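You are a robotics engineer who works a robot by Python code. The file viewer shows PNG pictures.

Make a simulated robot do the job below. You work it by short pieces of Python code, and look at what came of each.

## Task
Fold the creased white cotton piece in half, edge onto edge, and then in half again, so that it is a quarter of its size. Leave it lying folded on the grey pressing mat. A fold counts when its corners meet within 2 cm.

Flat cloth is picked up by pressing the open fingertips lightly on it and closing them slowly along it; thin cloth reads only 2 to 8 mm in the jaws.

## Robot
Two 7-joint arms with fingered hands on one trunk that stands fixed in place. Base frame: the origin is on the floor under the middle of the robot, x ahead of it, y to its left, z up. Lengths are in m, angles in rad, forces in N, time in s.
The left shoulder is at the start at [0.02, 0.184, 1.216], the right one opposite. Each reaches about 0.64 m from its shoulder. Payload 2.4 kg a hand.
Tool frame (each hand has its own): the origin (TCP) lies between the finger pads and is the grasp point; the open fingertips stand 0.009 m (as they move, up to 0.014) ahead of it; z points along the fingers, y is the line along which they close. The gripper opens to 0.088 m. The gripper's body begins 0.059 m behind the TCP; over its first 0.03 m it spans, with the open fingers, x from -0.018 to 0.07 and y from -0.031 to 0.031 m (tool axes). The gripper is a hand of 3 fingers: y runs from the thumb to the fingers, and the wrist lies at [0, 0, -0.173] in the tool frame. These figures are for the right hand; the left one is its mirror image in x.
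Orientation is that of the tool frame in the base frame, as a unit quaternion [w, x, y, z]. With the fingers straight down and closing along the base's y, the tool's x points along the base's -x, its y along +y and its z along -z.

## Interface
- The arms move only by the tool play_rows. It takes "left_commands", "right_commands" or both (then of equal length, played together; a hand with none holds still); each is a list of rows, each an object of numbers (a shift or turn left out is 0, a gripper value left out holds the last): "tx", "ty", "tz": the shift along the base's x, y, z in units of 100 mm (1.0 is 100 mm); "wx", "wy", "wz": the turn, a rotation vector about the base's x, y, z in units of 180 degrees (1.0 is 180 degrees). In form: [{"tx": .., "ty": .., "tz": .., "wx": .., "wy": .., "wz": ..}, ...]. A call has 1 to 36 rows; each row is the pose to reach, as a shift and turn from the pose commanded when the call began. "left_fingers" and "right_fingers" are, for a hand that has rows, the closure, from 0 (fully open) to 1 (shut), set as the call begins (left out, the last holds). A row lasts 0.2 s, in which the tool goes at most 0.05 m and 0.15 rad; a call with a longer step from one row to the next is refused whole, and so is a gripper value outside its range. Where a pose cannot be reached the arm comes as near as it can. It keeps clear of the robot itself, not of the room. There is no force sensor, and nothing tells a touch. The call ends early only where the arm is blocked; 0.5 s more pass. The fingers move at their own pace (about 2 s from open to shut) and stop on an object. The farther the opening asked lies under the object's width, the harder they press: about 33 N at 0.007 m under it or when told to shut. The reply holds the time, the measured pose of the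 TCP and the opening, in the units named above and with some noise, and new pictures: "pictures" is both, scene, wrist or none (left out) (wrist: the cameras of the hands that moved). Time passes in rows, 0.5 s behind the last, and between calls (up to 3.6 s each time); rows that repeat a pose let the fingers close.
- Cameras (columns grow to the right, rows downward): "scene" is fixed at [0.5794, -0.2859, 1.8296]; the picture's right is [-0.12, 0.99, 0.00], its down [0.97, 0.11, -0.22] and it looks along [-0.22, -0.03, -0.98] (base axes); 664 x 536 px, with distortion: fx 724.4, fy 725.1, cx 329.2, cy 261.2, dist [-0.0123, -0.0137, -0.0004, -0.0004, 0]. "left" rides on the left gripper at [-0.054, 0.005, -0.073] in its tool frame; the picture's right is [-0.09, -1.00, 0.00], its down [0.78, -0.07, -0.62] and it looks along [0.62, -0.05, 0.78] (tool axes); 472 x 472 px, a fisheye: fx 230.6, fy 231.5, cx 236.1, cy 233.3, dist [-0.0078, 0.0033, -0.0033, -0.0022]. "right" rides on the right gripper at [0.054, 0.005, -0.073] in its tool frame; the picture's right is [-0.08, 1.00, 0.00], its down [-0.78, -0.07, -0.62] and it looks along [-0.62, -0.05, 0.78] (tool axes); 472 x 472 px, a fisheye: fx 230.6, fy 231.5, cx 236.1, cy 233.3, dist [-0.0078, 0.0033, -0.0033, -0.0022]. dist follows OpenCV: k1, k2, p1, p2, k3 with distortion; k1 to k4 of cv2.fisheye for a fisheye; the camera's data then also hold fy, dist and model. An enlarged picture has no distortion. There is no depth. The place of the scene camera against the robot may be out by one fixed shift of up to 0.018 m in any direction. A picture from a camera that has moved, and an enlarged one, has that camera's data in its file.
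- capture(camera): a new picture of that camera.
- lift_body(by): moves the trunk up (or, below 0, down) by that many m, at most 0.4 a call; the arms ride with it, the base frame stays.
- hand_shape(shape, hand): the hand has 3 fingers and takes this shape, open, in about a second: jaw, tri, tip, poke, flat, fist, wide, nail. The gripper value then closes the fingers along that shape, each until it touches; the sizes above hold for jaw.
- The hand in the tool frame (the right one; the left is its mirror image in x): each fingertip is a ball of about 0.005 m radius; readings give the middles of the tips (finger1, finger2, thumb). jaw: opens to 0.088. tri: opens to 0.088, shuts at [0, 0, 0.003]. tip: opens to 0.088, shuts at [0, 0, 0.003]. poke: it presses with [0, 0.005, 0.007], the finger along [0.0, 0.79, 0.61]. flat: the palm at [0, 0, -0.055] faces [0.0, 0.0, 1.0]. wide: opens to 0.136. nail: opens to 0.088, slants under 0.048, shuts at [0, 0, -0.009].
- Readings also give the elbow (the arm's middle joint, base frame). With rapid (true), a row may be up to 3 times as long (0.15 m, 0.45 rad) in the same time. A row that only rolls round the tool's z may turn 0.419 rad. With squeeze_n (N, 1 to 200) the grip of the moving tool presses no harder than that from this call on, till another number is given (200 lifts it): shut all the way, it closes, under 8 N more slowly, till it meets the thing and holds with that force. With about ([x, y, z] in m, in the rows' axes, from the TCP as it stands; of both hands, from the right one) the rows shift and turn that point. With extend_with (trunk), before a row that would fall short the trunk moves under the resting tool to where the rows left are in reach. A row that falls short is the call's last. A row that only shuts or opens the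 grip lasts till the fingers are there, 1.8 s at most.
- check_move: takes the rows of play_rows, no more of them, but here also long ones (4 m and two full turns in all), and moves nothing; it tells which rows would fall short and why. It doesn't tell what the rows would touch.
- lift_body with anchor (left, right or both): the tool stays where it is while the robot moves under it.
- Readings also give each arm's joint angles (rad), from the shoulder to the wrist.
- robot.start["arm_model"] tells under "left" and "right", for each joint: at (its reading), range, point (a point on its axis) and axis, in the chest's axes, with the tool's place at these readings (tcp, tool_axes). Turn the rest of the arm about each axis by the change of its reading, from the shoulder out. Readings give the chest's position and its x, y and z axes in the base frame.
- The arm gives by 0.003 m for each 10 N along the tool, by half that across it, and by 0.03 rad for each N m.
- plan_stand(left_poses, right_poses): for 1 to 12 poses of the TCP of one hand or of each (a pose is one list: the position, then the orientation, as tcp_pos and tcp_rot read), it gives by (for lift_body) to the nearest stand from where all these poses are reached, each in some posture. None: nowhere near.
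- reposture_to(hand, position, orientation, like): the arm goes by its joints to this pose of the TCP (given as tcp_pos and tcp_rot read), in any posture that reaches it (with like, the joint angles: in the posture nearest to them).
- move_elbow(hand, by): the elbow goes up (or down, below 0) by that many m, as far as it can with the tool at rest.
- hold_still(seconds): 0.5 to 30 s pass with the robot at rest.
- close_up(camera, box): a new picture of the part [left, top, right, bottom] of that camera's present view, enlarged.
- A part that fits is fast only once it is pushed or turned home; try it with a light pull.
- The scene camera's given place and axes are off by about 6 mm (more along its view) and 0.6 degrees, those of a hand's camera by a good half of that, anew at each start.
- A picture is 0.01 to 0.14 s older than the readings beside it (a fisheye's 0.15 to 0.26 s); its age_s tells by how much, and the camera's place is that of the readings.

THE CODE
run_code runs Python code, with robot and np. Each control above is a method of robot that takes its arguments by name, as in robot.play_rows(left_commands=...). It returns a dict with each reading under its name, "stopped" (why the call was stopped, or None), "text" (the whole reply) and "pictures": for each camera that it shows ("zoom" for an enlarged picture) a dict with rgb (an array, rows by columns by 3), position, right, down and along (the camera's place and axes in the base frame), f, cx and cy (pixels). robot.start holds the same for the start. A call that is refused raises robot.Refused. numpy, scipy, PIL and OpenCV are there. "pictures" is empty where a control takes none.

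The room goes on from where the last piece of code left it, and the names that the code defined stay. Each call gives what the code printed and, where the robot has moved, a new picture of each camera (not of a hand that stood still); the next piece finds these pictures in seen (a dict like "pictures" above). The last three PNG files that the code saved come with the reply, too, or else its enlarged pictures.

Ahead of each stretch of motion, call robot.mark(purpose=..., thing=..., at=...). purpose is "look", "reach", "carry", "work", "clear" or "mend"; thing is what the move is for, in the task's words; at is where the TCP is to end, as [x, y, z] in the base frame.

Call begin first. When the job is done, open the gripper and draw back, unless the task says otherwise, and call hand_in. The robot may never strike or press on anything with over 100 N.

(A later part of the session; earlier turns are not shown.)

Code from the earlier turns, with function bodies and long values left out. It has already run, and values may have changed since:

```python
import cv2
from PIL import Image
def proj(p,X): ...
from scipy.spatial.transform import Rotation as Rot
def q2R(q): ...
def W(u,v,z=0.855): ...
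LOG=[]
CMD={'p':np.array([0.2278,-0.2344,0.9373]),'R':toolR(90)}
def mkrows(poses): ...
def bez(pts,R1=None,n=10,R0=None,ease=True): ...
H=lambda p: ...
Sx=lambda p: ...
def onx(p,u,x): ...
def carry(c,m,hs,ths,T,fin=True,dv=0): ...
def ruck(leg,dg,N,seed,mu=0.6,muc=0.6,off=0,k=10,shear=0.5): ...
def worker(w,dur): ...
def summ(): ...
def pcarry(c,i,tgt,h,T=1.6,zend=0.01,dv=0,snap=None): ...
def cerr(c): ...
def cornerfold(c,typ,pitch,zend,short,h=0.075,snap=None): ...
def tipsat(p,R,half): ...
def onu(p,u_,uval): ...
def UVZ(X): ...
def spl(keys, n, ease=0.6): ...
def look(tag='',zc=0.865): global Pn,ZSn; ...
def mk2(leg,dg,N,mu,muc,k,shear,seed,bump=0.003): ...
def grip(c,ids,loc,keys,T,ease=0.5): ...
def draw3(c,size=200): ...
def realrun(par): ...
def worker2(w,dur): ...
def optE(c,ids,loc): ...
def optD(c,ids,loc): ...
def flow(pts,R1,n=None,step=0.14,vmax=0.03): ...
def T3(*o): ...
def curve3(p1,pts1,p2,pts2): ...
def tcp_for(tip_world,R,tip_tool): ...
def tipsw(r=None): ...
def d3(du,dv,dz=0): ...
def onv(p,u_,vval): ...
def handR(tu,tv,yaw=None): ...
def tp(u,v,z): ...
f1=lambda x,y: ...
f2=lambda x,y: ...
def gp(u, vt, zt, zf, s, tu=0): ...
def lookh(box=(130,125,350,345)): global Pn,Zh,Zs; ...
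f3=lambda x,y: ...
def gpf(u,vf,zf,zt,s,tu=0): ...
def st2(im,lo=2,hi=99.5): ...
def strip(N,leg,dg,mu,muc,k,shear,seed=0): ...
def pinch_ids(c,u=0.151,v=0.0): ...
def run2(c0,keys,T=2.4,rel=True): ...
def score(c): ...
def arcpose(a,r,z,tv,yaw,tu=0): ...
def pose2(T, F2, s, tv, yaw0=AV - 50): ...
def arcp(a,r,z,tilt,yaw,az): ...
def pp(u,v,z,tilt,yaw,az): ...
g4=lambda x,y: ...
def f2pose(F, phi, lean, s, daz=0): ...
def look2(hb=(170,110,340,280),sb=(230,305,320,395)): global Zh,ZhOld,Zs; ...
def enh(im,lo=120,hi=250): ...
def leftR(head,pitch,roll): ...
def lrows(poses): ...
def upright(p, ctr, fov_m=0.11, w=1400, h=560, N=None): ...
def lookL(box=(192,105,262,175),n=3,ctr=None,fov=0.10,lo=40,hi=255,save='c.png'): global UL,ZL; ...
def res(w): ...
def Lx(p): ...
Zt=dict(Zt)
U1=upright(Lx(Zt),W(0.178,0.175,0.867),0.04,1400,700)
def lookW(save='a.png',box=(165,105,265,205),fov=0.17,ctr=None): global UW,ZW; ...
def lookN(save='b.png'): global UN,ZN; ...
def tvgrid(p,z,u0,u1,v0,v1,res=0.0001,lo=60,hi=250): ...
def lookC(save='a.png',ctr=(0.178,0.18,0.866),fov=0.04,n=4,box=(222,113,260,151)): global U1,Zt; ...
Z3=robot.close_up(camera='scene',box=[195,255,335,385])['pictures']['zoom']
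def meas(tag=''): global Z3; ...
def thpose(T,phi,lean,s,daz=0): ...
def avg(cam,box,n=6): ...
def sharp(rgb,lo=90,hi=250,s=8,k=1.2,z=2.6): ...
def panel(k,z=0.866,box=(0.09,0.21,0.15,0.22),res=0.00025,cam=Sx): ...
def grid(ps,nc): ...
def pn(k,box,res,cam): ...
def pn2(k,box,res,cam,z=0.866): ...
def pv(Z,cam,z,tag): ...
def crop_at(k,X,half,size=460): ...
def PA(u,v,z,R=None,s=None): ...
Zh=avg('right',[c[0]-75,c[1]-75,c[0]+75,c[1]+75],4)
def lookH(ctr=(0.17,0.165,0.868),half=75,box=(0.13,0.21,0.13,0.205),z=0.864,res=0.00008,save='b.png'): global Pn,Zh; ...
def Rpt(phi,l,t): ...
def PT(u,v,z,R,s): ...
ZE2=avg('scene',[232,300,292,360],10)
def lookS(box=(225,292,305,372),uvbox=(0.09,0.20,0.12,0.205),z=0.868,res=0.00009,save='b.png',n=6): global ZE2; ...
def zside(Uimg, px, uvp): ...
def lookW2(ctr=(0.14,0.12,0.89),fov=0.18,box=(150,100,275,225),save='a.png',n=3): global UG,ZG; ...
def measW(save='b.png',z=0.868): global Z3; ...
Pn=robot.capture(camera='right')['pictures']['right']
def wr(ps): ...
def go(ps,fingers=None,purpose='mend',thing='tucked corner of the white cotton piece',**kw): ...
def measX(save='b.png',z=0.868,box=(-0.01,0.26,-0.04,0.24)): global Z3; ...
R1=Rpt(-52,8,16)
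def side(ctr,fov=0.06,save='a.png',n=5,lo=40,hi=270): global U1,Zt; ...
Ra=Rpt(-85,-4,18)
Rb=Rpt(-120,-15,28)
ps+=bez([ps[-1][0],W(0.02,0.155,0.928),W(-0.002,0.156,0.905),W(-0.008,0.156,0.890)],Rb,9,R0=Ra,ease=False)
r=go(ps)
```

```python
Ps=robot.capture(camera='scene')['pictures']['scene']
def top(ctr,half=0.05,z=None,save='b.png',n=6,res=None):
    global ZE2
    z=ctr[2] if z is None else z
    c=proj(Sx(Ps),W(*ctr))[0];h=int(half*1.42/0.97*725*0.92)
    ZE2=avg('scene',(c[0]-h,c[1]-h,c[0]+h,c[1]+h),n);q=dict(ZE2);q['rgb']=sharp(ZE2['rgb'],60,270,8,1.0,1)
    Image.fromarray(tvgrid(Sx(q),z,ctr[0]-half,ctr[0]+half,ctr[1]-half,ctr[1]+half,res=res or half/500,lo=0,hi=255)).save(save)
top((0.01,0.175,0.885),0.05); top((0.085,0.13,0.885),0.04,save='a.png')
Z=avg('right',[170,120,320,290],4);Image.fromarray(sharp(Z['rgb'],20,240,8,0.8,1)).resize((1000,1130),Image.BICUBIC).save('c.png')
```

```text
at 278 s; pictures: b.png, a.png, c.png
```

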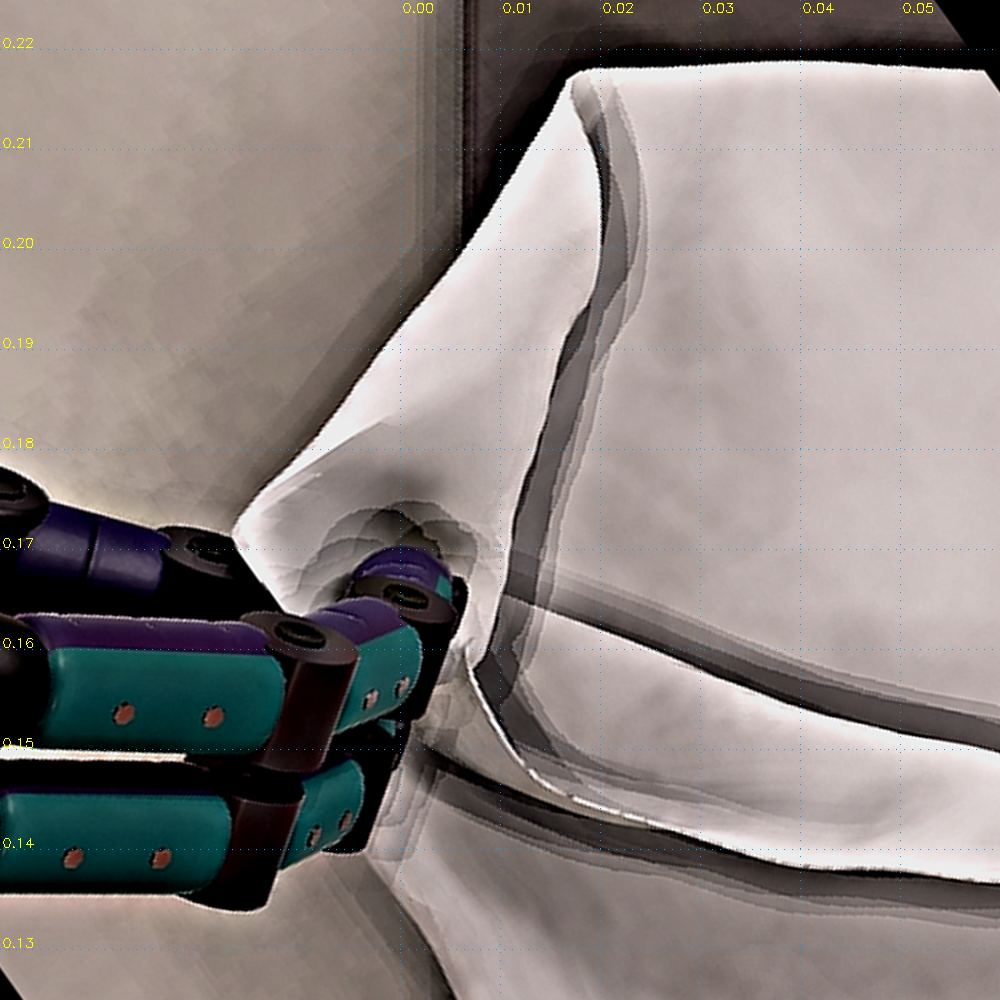

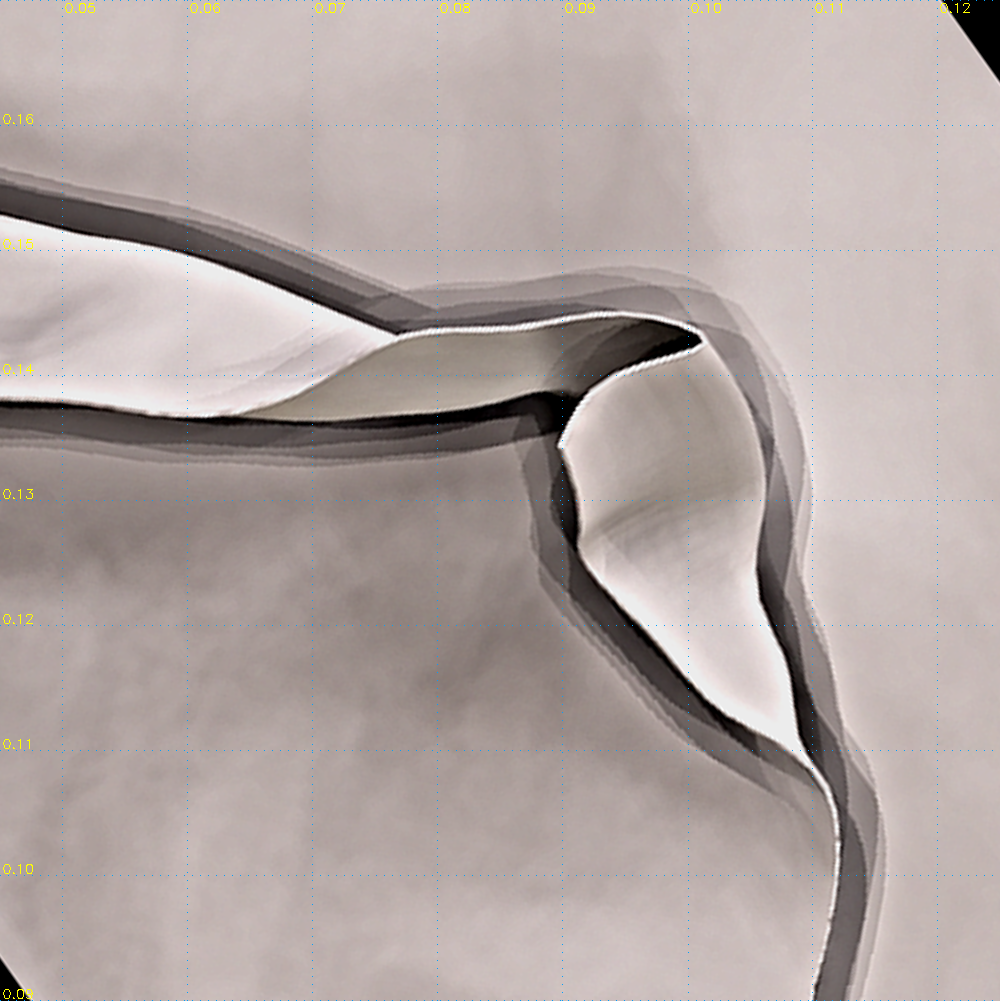

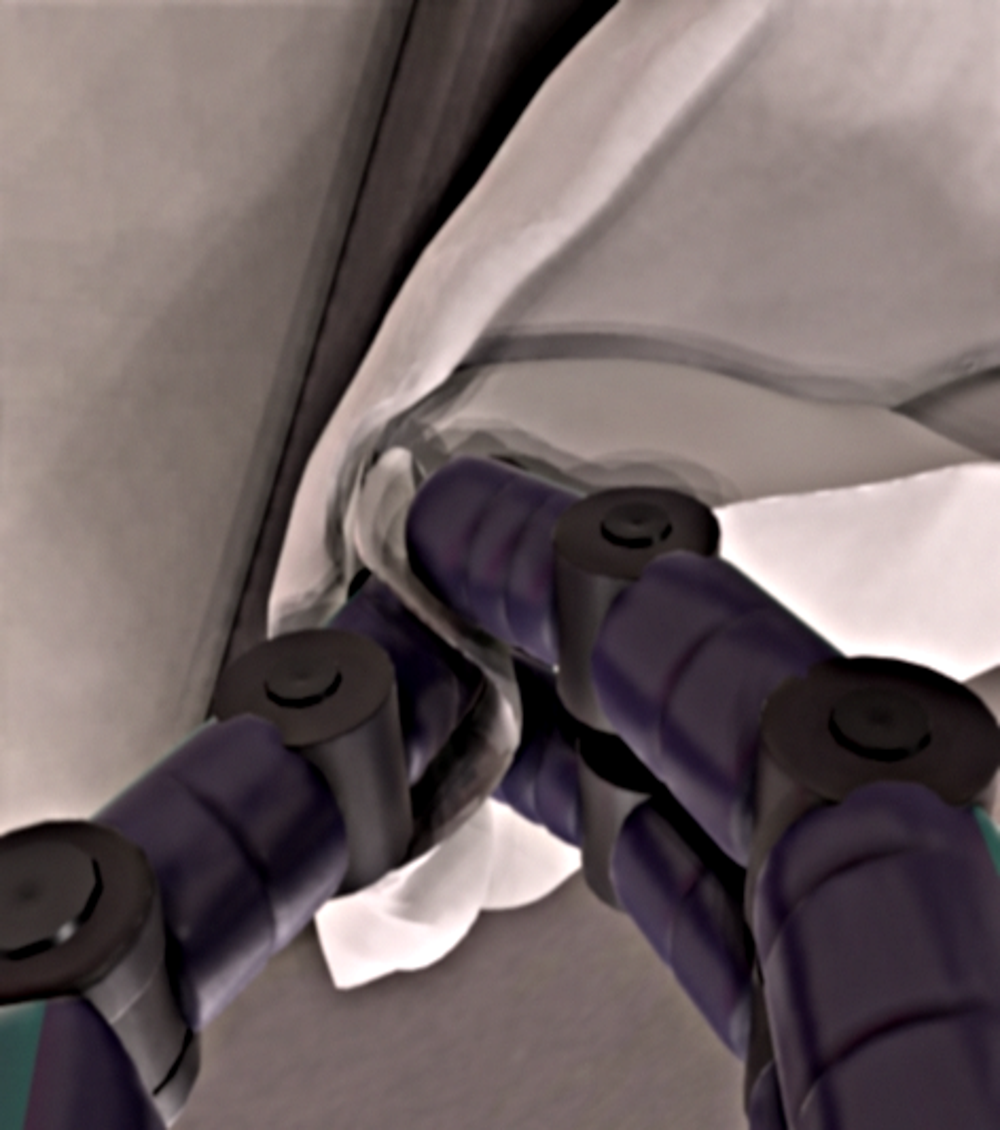

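```python
p1=W(-0.010,0.156,0.880)
r=go(bez([CMD['p'],p1],Rb,2))
ps=[(p1,Rb)]*2+bez([p1,p1-0.02*Rb[:,2]+np.array([0,0,0.005]),W(-0.01,0.14,0.93)],Rpt(-100,-10,20),6)
r=go(ps,0.76)
if r:
    top((0.02,0.17,0.875),0.06); side((0.03,0.16,0.88),0.14)
    Z=avg('right',[150,70,370,290],4);Image.fromarray(sharp(Z['rgb'],20,260,8,0.8,1)).resize((1000,1000),Image.BICUBIC).save('c.png')
```

```text
wrist max 0.442 every row is in reach
t 279.3 stop None pos [0.3613, -0.4665, 0.8812] rot [0.162, 0.179, 0.945, 0.218] open 0.0003
 tips [[0.0076, 0.002, 0.004], [-0.0082, 0.0024, 0.0046], [0.0, -0.0024, 0.0038]] q [1.538, 1.295, 1.464, 0.84, -0.949, -1.286, -1.766] elbow [0.1107, -0.4085, 1.0507] chest [0.0003, -0.001, 1.0563]
 err mm [-1.3  1.2  1.2] deg [ 0.07 -0.02  0.11]
 tips uvz [[-0.0094, 0.1465, 0.877], [-0.0028, 0.1605, 0.8803], [-0.01, 0.1553, 0.8768]]
wrist max 0.442 every row is in reach
t 282.2 stop None pos [0.3522, -0.4544, 0.93] rot [0.138, 0.329, 0.924, 0.139] open 0.0218
 tips [[0.0081, 0.0161, 0.0034], [-0.0081, 0.016, 0.0024], [0.0002, -0.0169, 0.003]] q [1.803, 1.421, 1.44, 1.239, -1.339, -1.354, -1.082] elbow [0.08, -0.4164, 1.0654] chest [0.0003, -0.001, 1.0563]
 err mm [0.4 1.4 0. ] deg [ 0.24 -0.24  0.39]
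 tips uvz [[0.0064, 0.1289, 0.9311], [0.0078, 0.1447, 0.9347], [-0.0233, 0.1422, 0.9213]]
at 282 s; pictures: scene, right, b.png, a.png, c.png
```

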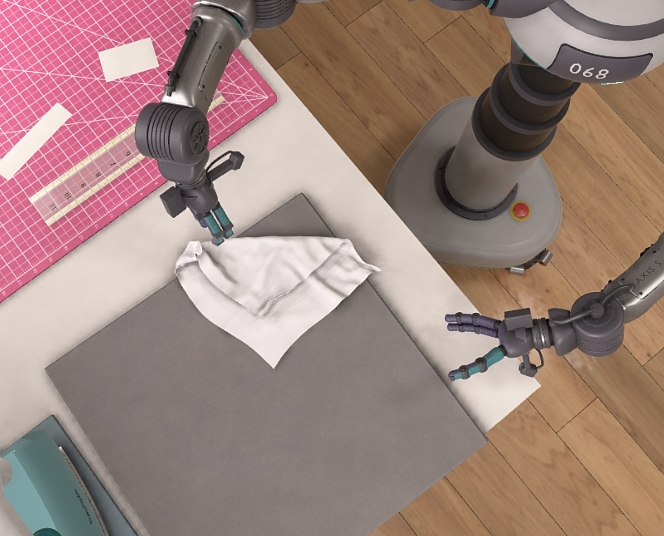

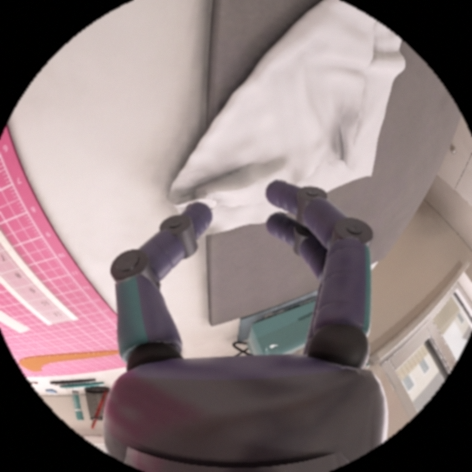

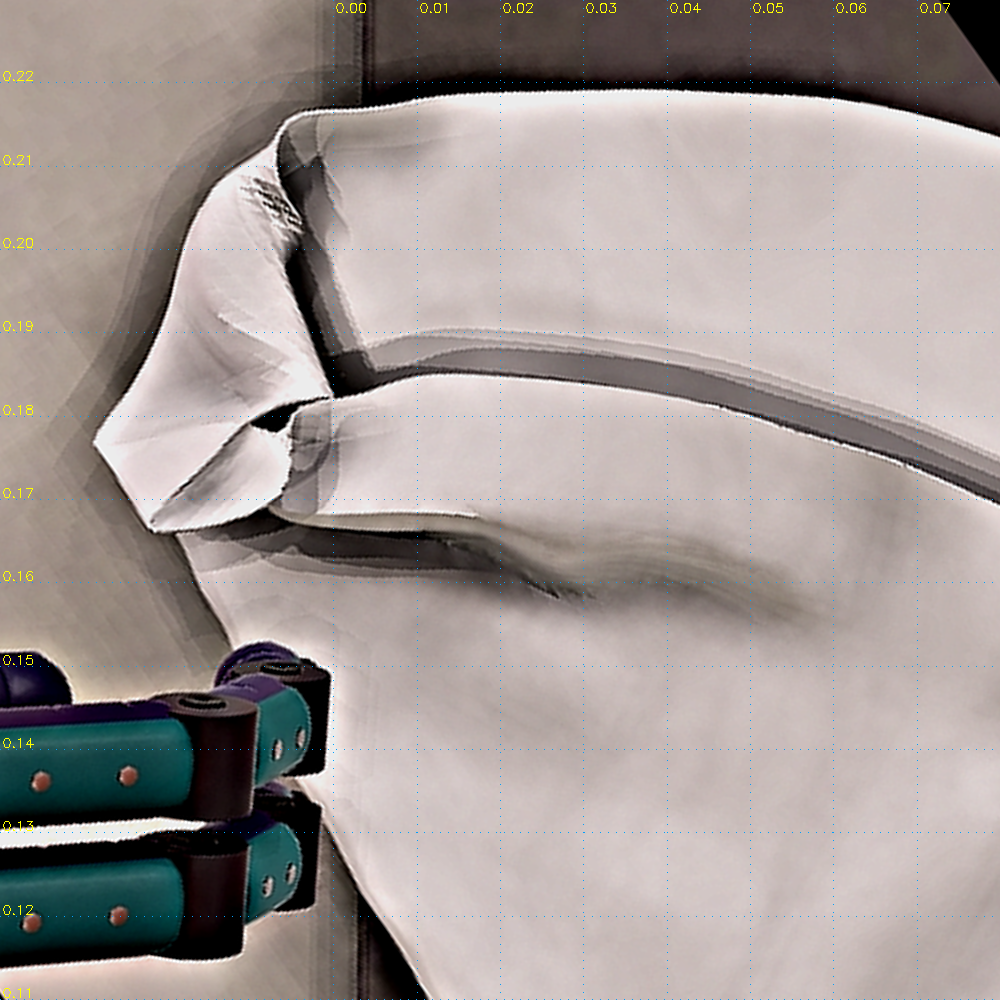

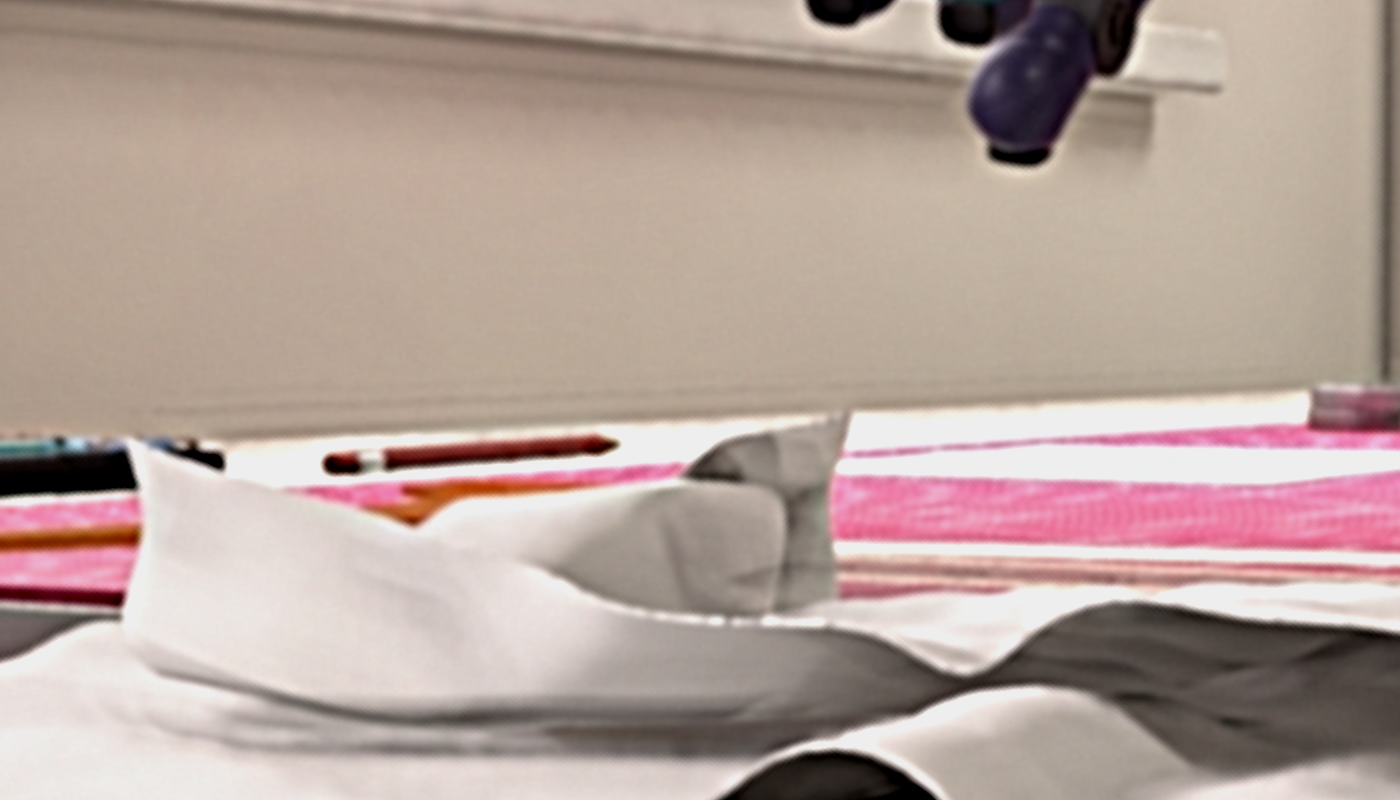

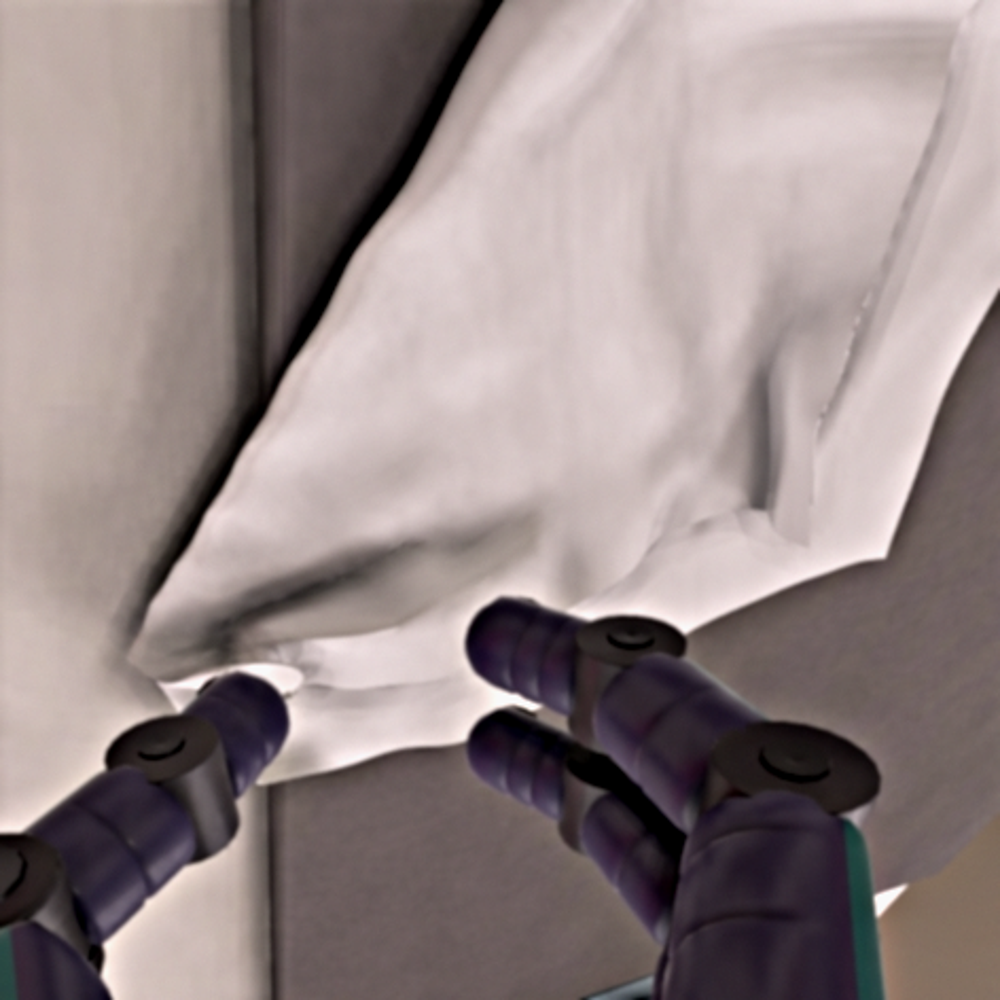

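```python
measX(box=(-0.05,0.22,-0.04,0.24)); top((-0.008,0.19,0.875),0.03,save='a.png',n=10)
r=LOG[-1];RL=q2R(r['left_tcp_rot']);print(UVZ(np.array(r['left_tcp_pos'])+np.array(r['left_fingertips'])@RL.T).round(3))
```

```text
[[ 0.27  -0.042  0.881]
 [ 0.258 -0.045  0.892]
 [ 0.317  0.007  0.954]]
at 282 s; pictures: b.png, a.png
```

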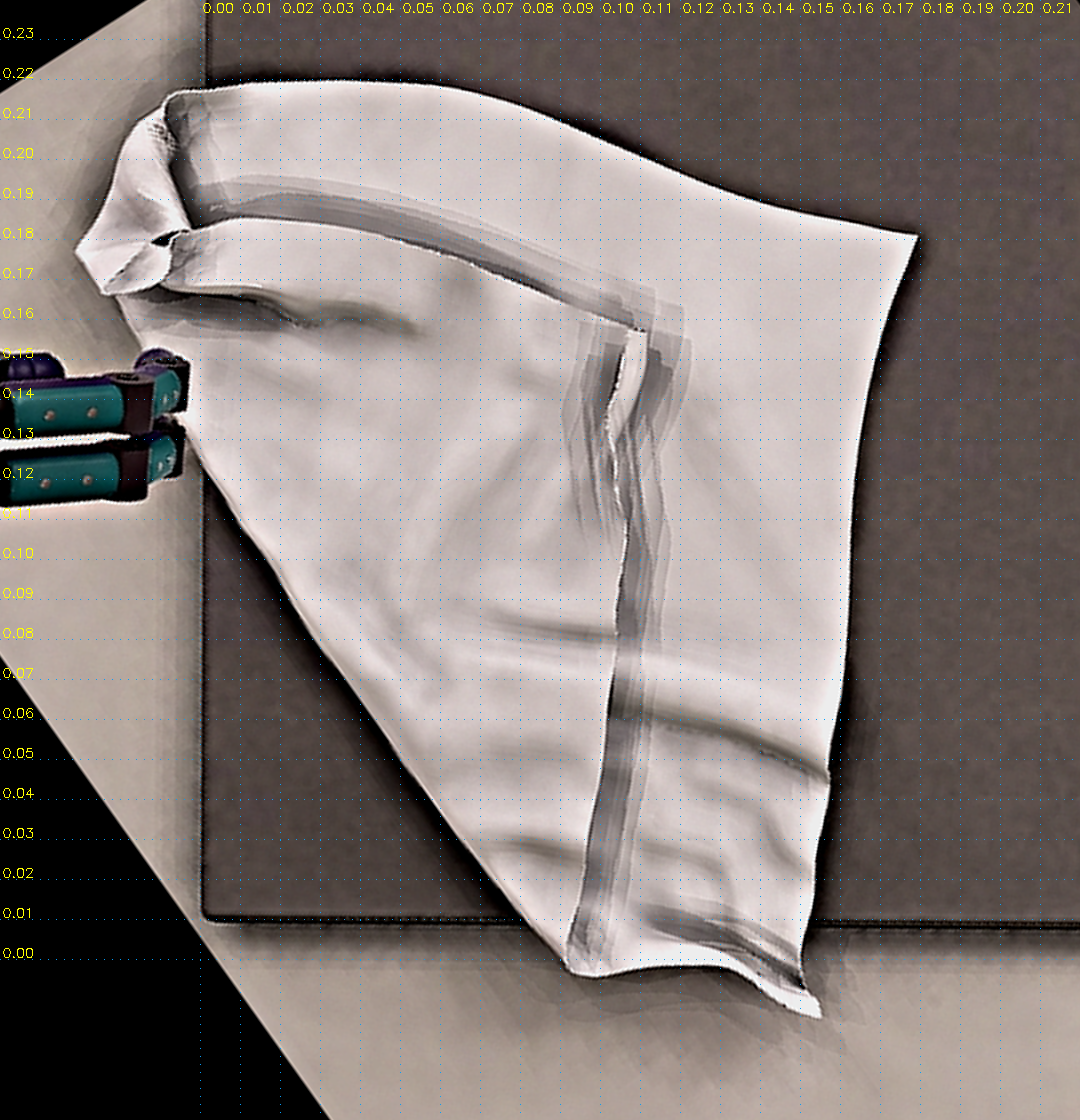

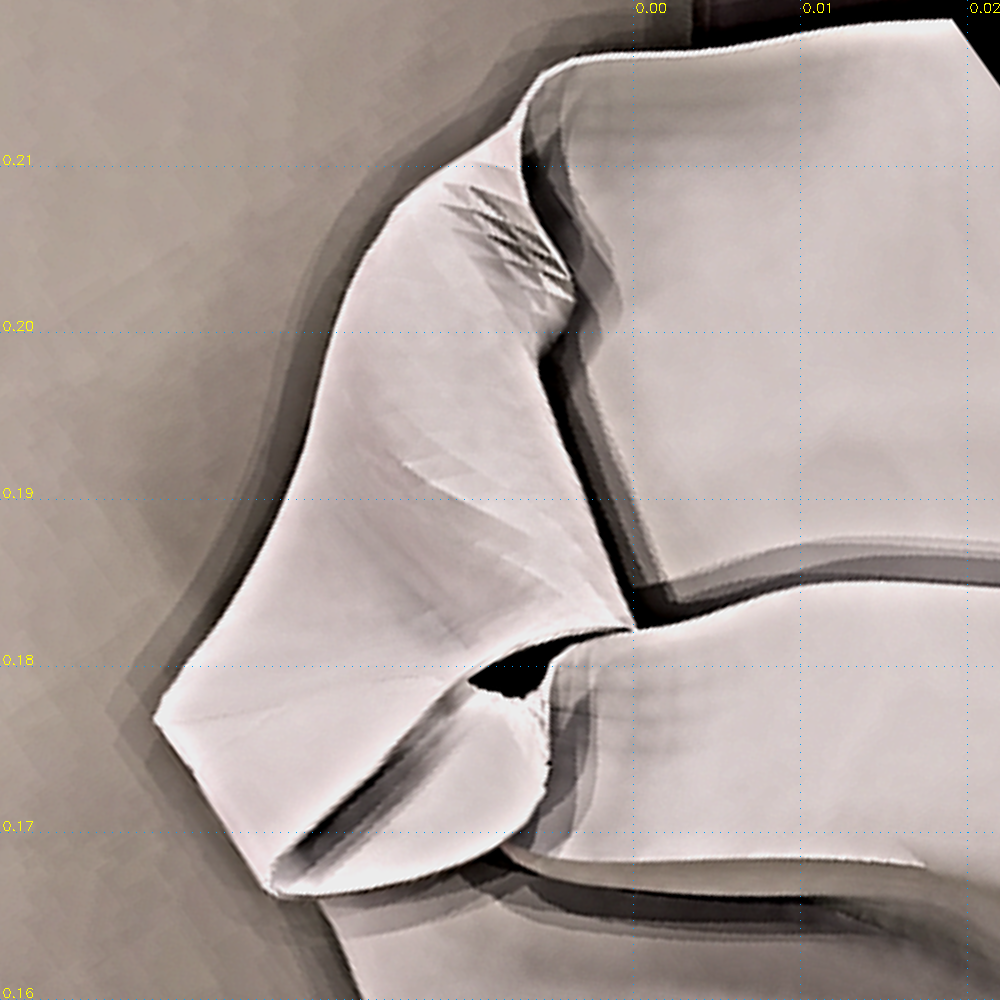

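```python
def chain(keys,step=0.13,dstep=0.02):
    # keys: list of (p,(phi,l,t)); smooth rows through them by angle interpolation
    out=[]
    for (p0,a0),(p1,a1) in zip(keys[:-1],keys[1:]):
        a0=np.array(a0,float);a1=np.array(a1,float)
        n=int(np.ceil(max(np.radians(np.linalg.norm(a1-a0))/step,np.linalg.norm(p1-p0)/dstep,1)))
        for i in range(1,n+1):
            s=i/n;out.append((p0+(p1-p0)*s,Rpt(*(a0+(a1-a0)*s))))
    return out
k=[(CMD['p'],(-100,-10,20)),(W(-0.01,0.17,0.93),(0,0,15)),(W(-0.008,0.192,0.91),(100,20,20)),(W(-0.012,0.19,0.885),(100,20,20)),(W(0.08,0.18,0.94),(110,20,0)),(W(0.176,0.178,0.875),(125,12,-25))]
ps=chain(k,0.3,0.05);print(len(ps),wr(ps))
c=robot.check_move(right_commands=mkrows(ps));print(c['text'][:600])
am=robot.start['arm_model']['right'];print([ (j['range']) for j in (am['joints'] if 'joints' in am else am)][:7] if isinstance(am,(list,dict)) else am)
```

```text
19 0.447738557883724
right hand would fall short: row 12, 13, 14, 15, 16, 17, 18, 19 (row 12: the arm is stretched; short by 0.004 m and 2.967 rad; another posture of the arm reaches the last pose; with extend_with the robot looks for a place from which the rows are in reach)
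right fingertips at the last pose, as now bent (base frame): [[0.503, -0.369, 0.867], [0.502, -0.353, 0.864], [0.532, -0.357, 0.88]]
Traceback (most recent call last):
  File "code275", line 13, in <module>
    am=robot.start['arm_model']['right'];print([ (j['range']) for j in (am['joints'] if 'joints' in am else am)][:7] if isinstance(am,(list,dict)) else am)
                                                  ~^^^^^^^^^
TypeError: string indices must be integers, not 'str'
at 282 s; pictures: scene
```

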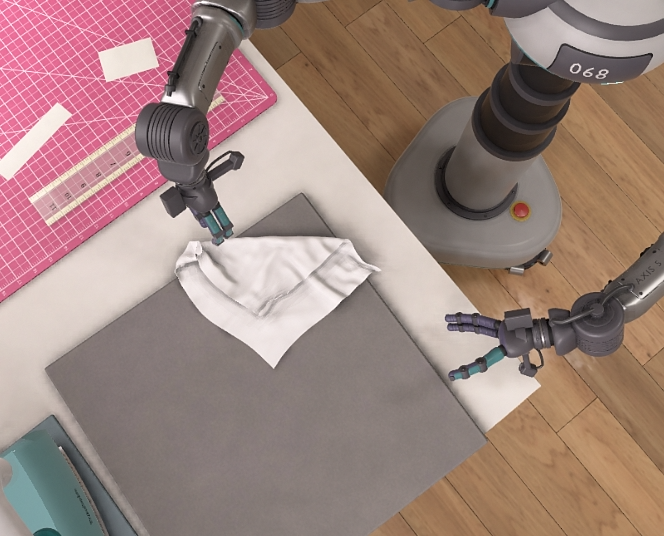

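```python
def mkrows(poses):
    rows=[];wp=np.zeros(3)
    for p,R in poses:
        t=(np.asarray(p)-CMD['p'])*10;w=Rot.from_matrix(R@CMD['R'].T).as_rotvec()
        a=np.linalg.norm(w)
        if a>1e-6:
            w2=w*(a-2*np.pi)/a
            if np.linalg.norm(w2-wp)<np.linalg.norm(w-wp): w=w2
        wp=w;w=w/np.pi
        rows.append(dict(tx=float(t[0]),ty=float(t[1]),tz=float(t[2]),wx=float(w[0]),wy=float(w[1]),wz=float(w[2])))
    return rows
c=robot.check_move(right_commands=mkrows(ps));print(c['text'][:600])
print(am.keys() if isinstance(am,dict) else type(am));print(str(am)[:1500])
print(LOG[-1]["right joints allow a turn about the tool's z of"],LOG[-1]['right_joint angles'])
```

```text
every row is in reach
right fingertips at the last pose, as now bent (base frame): [[0.503, -0.369, 0.867], [0.502, -0.353, 0.864], [0.532, -0.357, 0.88]]
dict_keys(['at', 'range', 'point', 'axis', 'slides', 'tcp', 'tool_axes'])
{'at': [2.95938, 0.13334, -0.19129, 2.38761, -0.17994, -0.55571, -1.63066], 'range': [[-1.15192, 2.96706], [-0.40143, 2.56563], [-2.56563, 2.56563], [0.03491, 2.51327], [-2.86234, 2.86234], [-2.00713, 2.00713], [-3.00197, 3.00197]], 'point': [[0.0197, -0.1231, 0.0002], [0.0197, -0.1842, 0.0002], [0.0326, -0.1938, 0.0702], [0.0878, -0.221, 0.2281], [0.1466, -0.2292, 0.1817], [0.2257, -0.2341, 0.0542], [0.2258, -0.2341, -0.0008]], 'axis': [[0.0, -1.0, 0.0001], [0.9835, 0.0, -0.1811], [0.1795, -0.1329, 0.9747], [0.2107, 0.973, 0.0939], [0.5269, -0.0321, -0.8493], [-0.06, -0.9982, 0.0006], [0.0003, -0.0006, -1.0]], 'slides': [False, False, False, False, False, False, False], 'tcp': [0.2258, -0.2342, -0.1189], 'tool_axes': [[-1.0, 0.0001, -0.0003], [0.0001, 1.0, -0.0006], [0.0003, -0.0006, -1.0]]}
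[4.014, -1.92] [1.803, 1.421, 1.44, 1.239, -1.339, -1.354, -1.082]
at 282 s; pictures: scene
```

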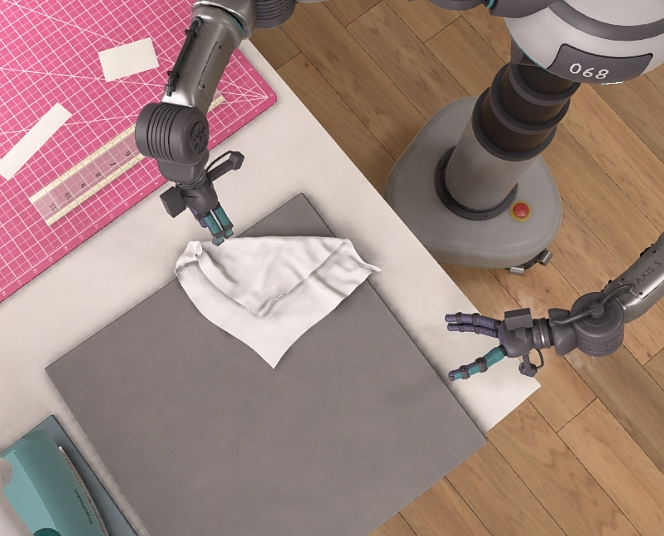

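```python
k=[(CMD['p'],(-100,-10,20)),(W(-0.01,0.165,0.932),(0,5,16)),(W(-0.006,0.195,0.908),(100,20,20))]
ps=chain(k,0.14,0.05);print(len(ps))
r=go(ps,0.55,purpose='reach',thing='corner of the white cotton piece')
def hand(ctr,half=70,save='c.png',n=4,lo=30,hi=260,size=1000):
    global Zh,Pn
    Pn=robot.capture(camera='right')['pictures']['right']
    c=proj(H(Pn),W(*ctr))[0];c=np.clip(c,half,471-half)
    Zh=avg('right',[c[0]-half,c[1]-half,c[0]+half,c[1]+half],n)
    Image.fromarray(sharp(Zh['rgb'],lo,hi,6,0.8,1)).resize((size,size),Image.BICUBIC).save(save)
if r: hand((-0.005,0.19,0.875),60); top((0.0,0.185,0.875),0.04); side((0.0,0.18,0.885),0.12)
```

```text
26
wrist max 0.451 every row is in reach
t 287.9 stop None pos [0.393, -0.4939, 0.9081] rot [0.235, 0.863, -0.441, 0.068] open 0.0393
 tips [[0.008, 0.0247, 0.003], [-0.0076, 0.0248, 0.0031], [0.0009, -0.0261, 0.0027]] q [1.686, 0.864, 1.312, 0.709, -1.887, -1.532, 2.368] elbow [0.1919, -0.3521, 1.068] chest [0.0009, -0.0014, 1.0534]
 err mm [ 1.2 -0.   0.1] deg [-0.34  0.07  0.1 ]
 tips uvz [[-0.0294, 0.2002, 0.9166], [-0.0288, 0.1855, 0.9115], [0.018, 0.2017, 0.897]]
at 288 s; pictures: scene, right, c.png, b.png, a.png
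```

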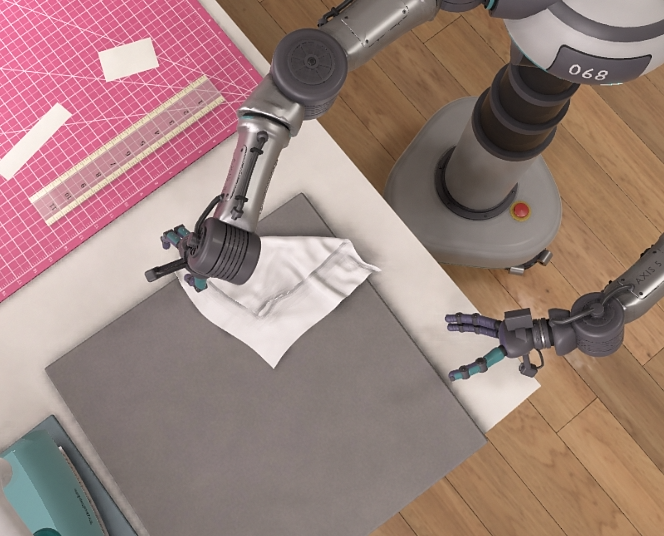

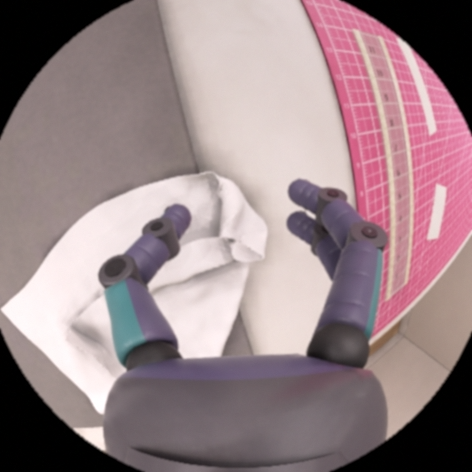

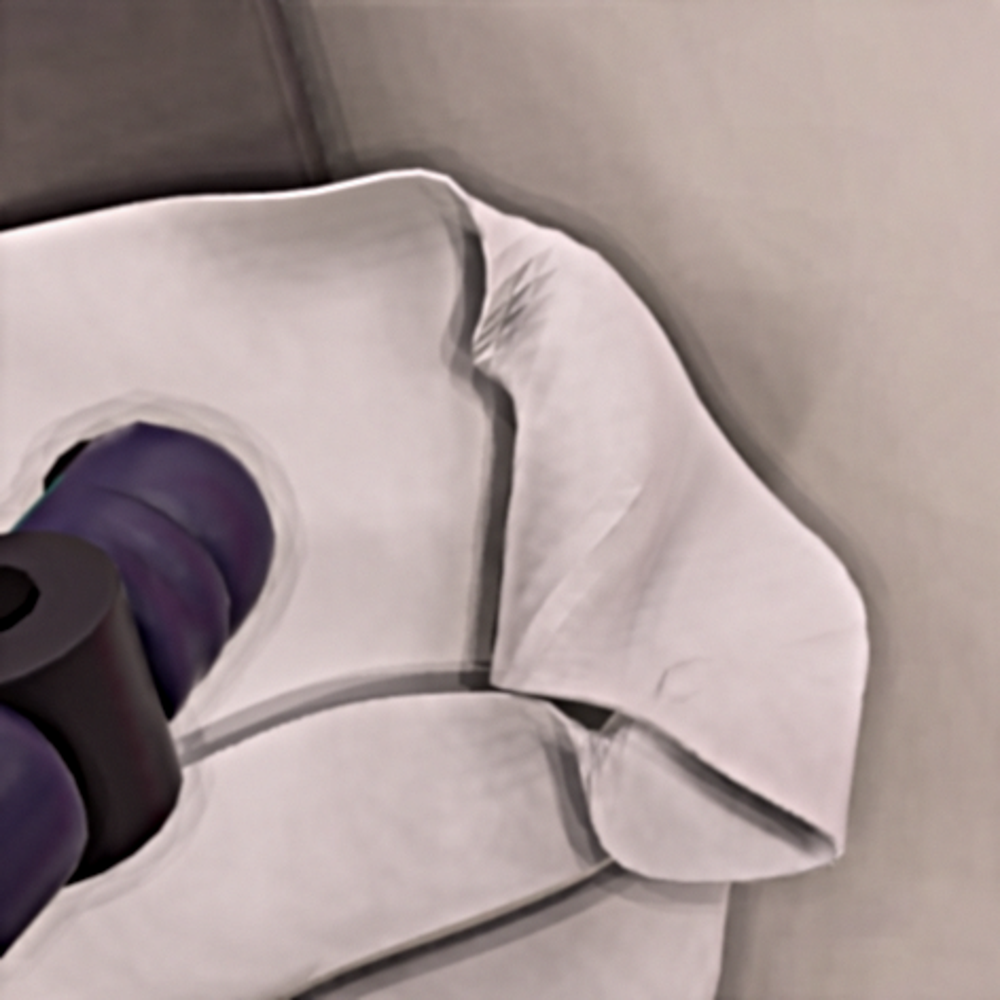

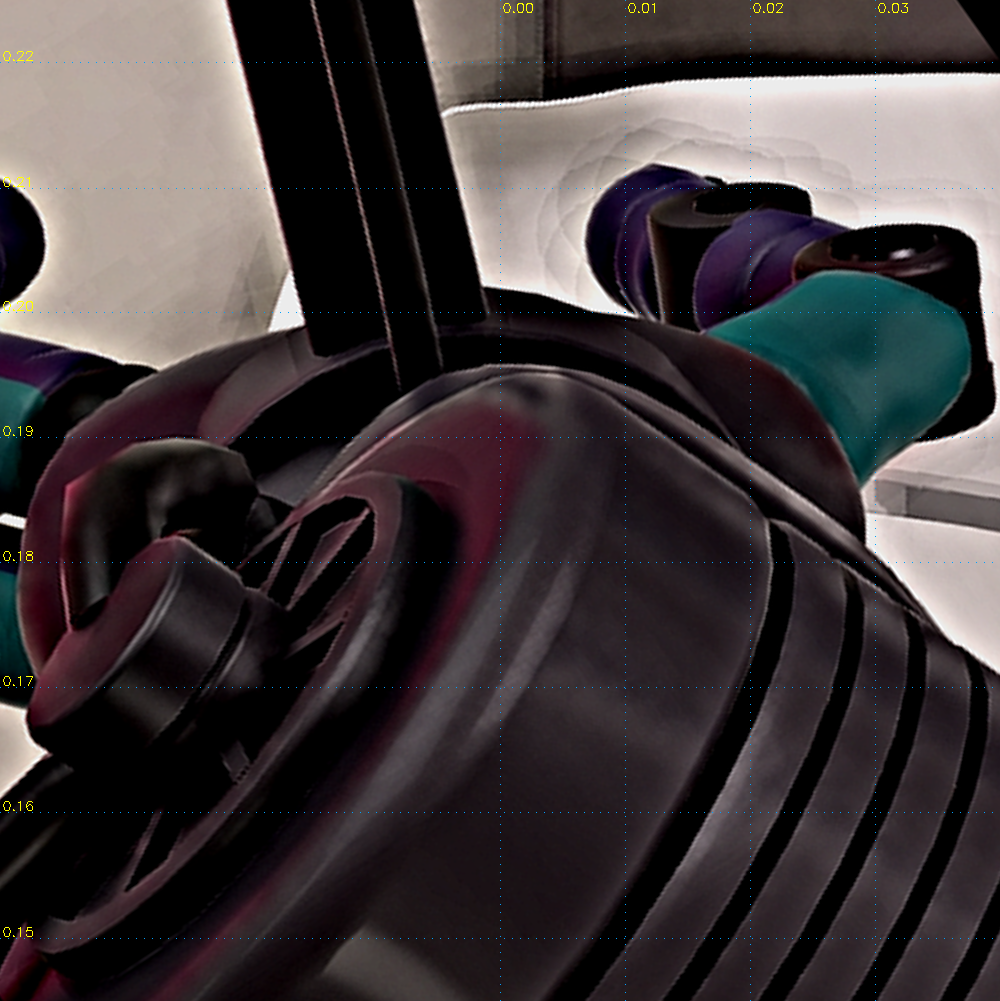

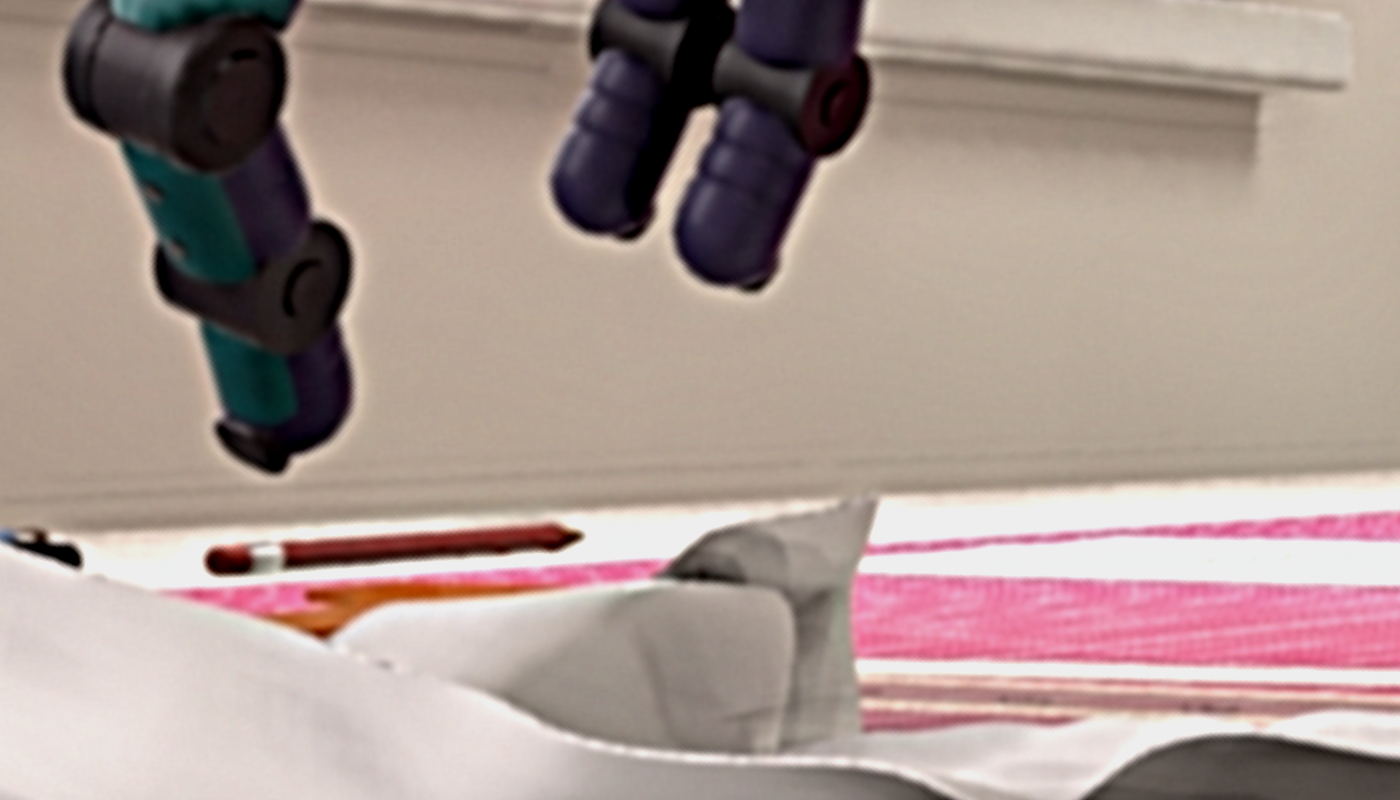

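```python
Sp=Sx(Ps)
def tri2(uvS,zS,pxH,Zh=None,scale=0.472):
    Zh=globals()['Zh'] if Zh is None else Zh
    return T3((Sp,proj(Sp,W(*uvS,zS))[0]),(H(Zh),np.array(pxH)*scale))
for nm,a,b in [('tip',(0.0,0.1822),(492,684)),('kink',(-0.0035,0.2022),(475,358)),('notch',(-0.0056,0.1985),(515,410)),('apex',(-0.0215,0.1665),(838,858)),('apex2',(-0.0285,0.177),(866,625)),('hemtop',(-0.0045,0.216),(425,171)),('hole',(-0.005,0.180),(548,702))]:
    print(nm,tri2(a,0.875,b))
```

```text
tip ([0.0012, 0.1819, 0.8812], [0.6, 0.6])
kink ([-0.0043, 0.2017, 0.876], [1.1, 1.1])
notch ([-0.0055, 0.1981, 0.8784], [0.9, 0.9])
apex ([-0.016, 0.1664, 0.8924], [0.1, 0.1])
apex2 ([-0.0257, 0.1768, 0.8824], [0.5, 0.5])
hemtop ([-0.0027, 0.2148, 0.8849], [1.2, 1.2])
hole ([-0.0024, 0.1799, 0.8833], [0.2, 0.2])
at 288 s; pictures: none, as the robot has not moved
```

```python
Rs=Rpt(100,15,17);s=0.051
P=lambda u,v,z:PT(u,v,z,Rs,s)
ps=bez([CMD['p'],P(0.012,0.196,0.882),P(0.011,0.195,0.8695)],Rs,5)
ps+=bez([P(0.011,0.195,0.8695),P(-0.008,0.193,0.8685),P(-0.011,0.192,0.871),P(-0.012,0.192,0.880)],Rs,7,R0=Rs)
for p,R in ps[3:]: print(UVZ(tipsat(p,R,s/2)).round(3).tolist())
r=go(ps,purpose='reach',thing='corner of the white cotton piece')
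if r: hand((-0.015,0.19,0.88),75); side((-0.01,0.185,0.885),0.09)
```

```text
[[-0.037, 0.195, 0.891], [-0.036, 0.179, 0.886], [0.011, 0.195, 0.873]]
[[-0.038, 0.194, 0.886], [-0.036, 0.179, 0.882], [0.011, 0.195, 0.87]]
[[-0.043, 0.194, 0.886], [-0.041, 0.178, 0.882], [0.006, 0.194, 0.869]]
[[-0.049, 0.193, 0.886], [-0.047, 0.178, 0.882], [-0.0, 0.194, 0.869]]
[[-0.054, 0.192, 0.887], [-0.053, 0.177, 0.883], [-0.005, 0.193, 0.87]]
[[-0.058, 0.192, 0.889], [-0.056, 0.176, 0.885], [-0.009, 0.193, 0.872]]
[[-0.06, 0.191, 0.891], [-0.058, 0.176, 0.887], [-0.011, 0.192, 0.875]]
[[-0.06, 0.191, 0.894], [-0.059, 0.176, 0.89], [-0.012, 0.192, 0.878]]
[[-0.061, 0.191, 0.897], [-0.059, 0.176, 0.893], [-0.012, 0.192, 0.88]]
wrist max 0.454 every row is in reach
t 290.5 stop None pos [0.3665, -0.5065, 0.8908] rot [0.191, 0.869, -0.455, 0.043] open 0.0394
 tips [[0.008, 0.0247, 0.003], [-0.0076, 0.0248, 0.0031], [0.0009, -0.0261, 0.0027]] q [1.674, 0.986, 1.316, 0.782, -1.803, -1.513, 2.344] elbow [0.1715, -0.3714, 1.0642] chest [0.0008, -0.0015, 1.0534]
 err mm [1.5 1.1 0.6] deg [-0.06 -0.01  0.27]
 tips uvz [[-0.0581, 0.1917, 0.8972], [-0.0569, 0.1767, 0.8933], [-0.0095, 0.193, 0.8809]]
at 291 s; pictures: scene, right, c.png, a.png
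```

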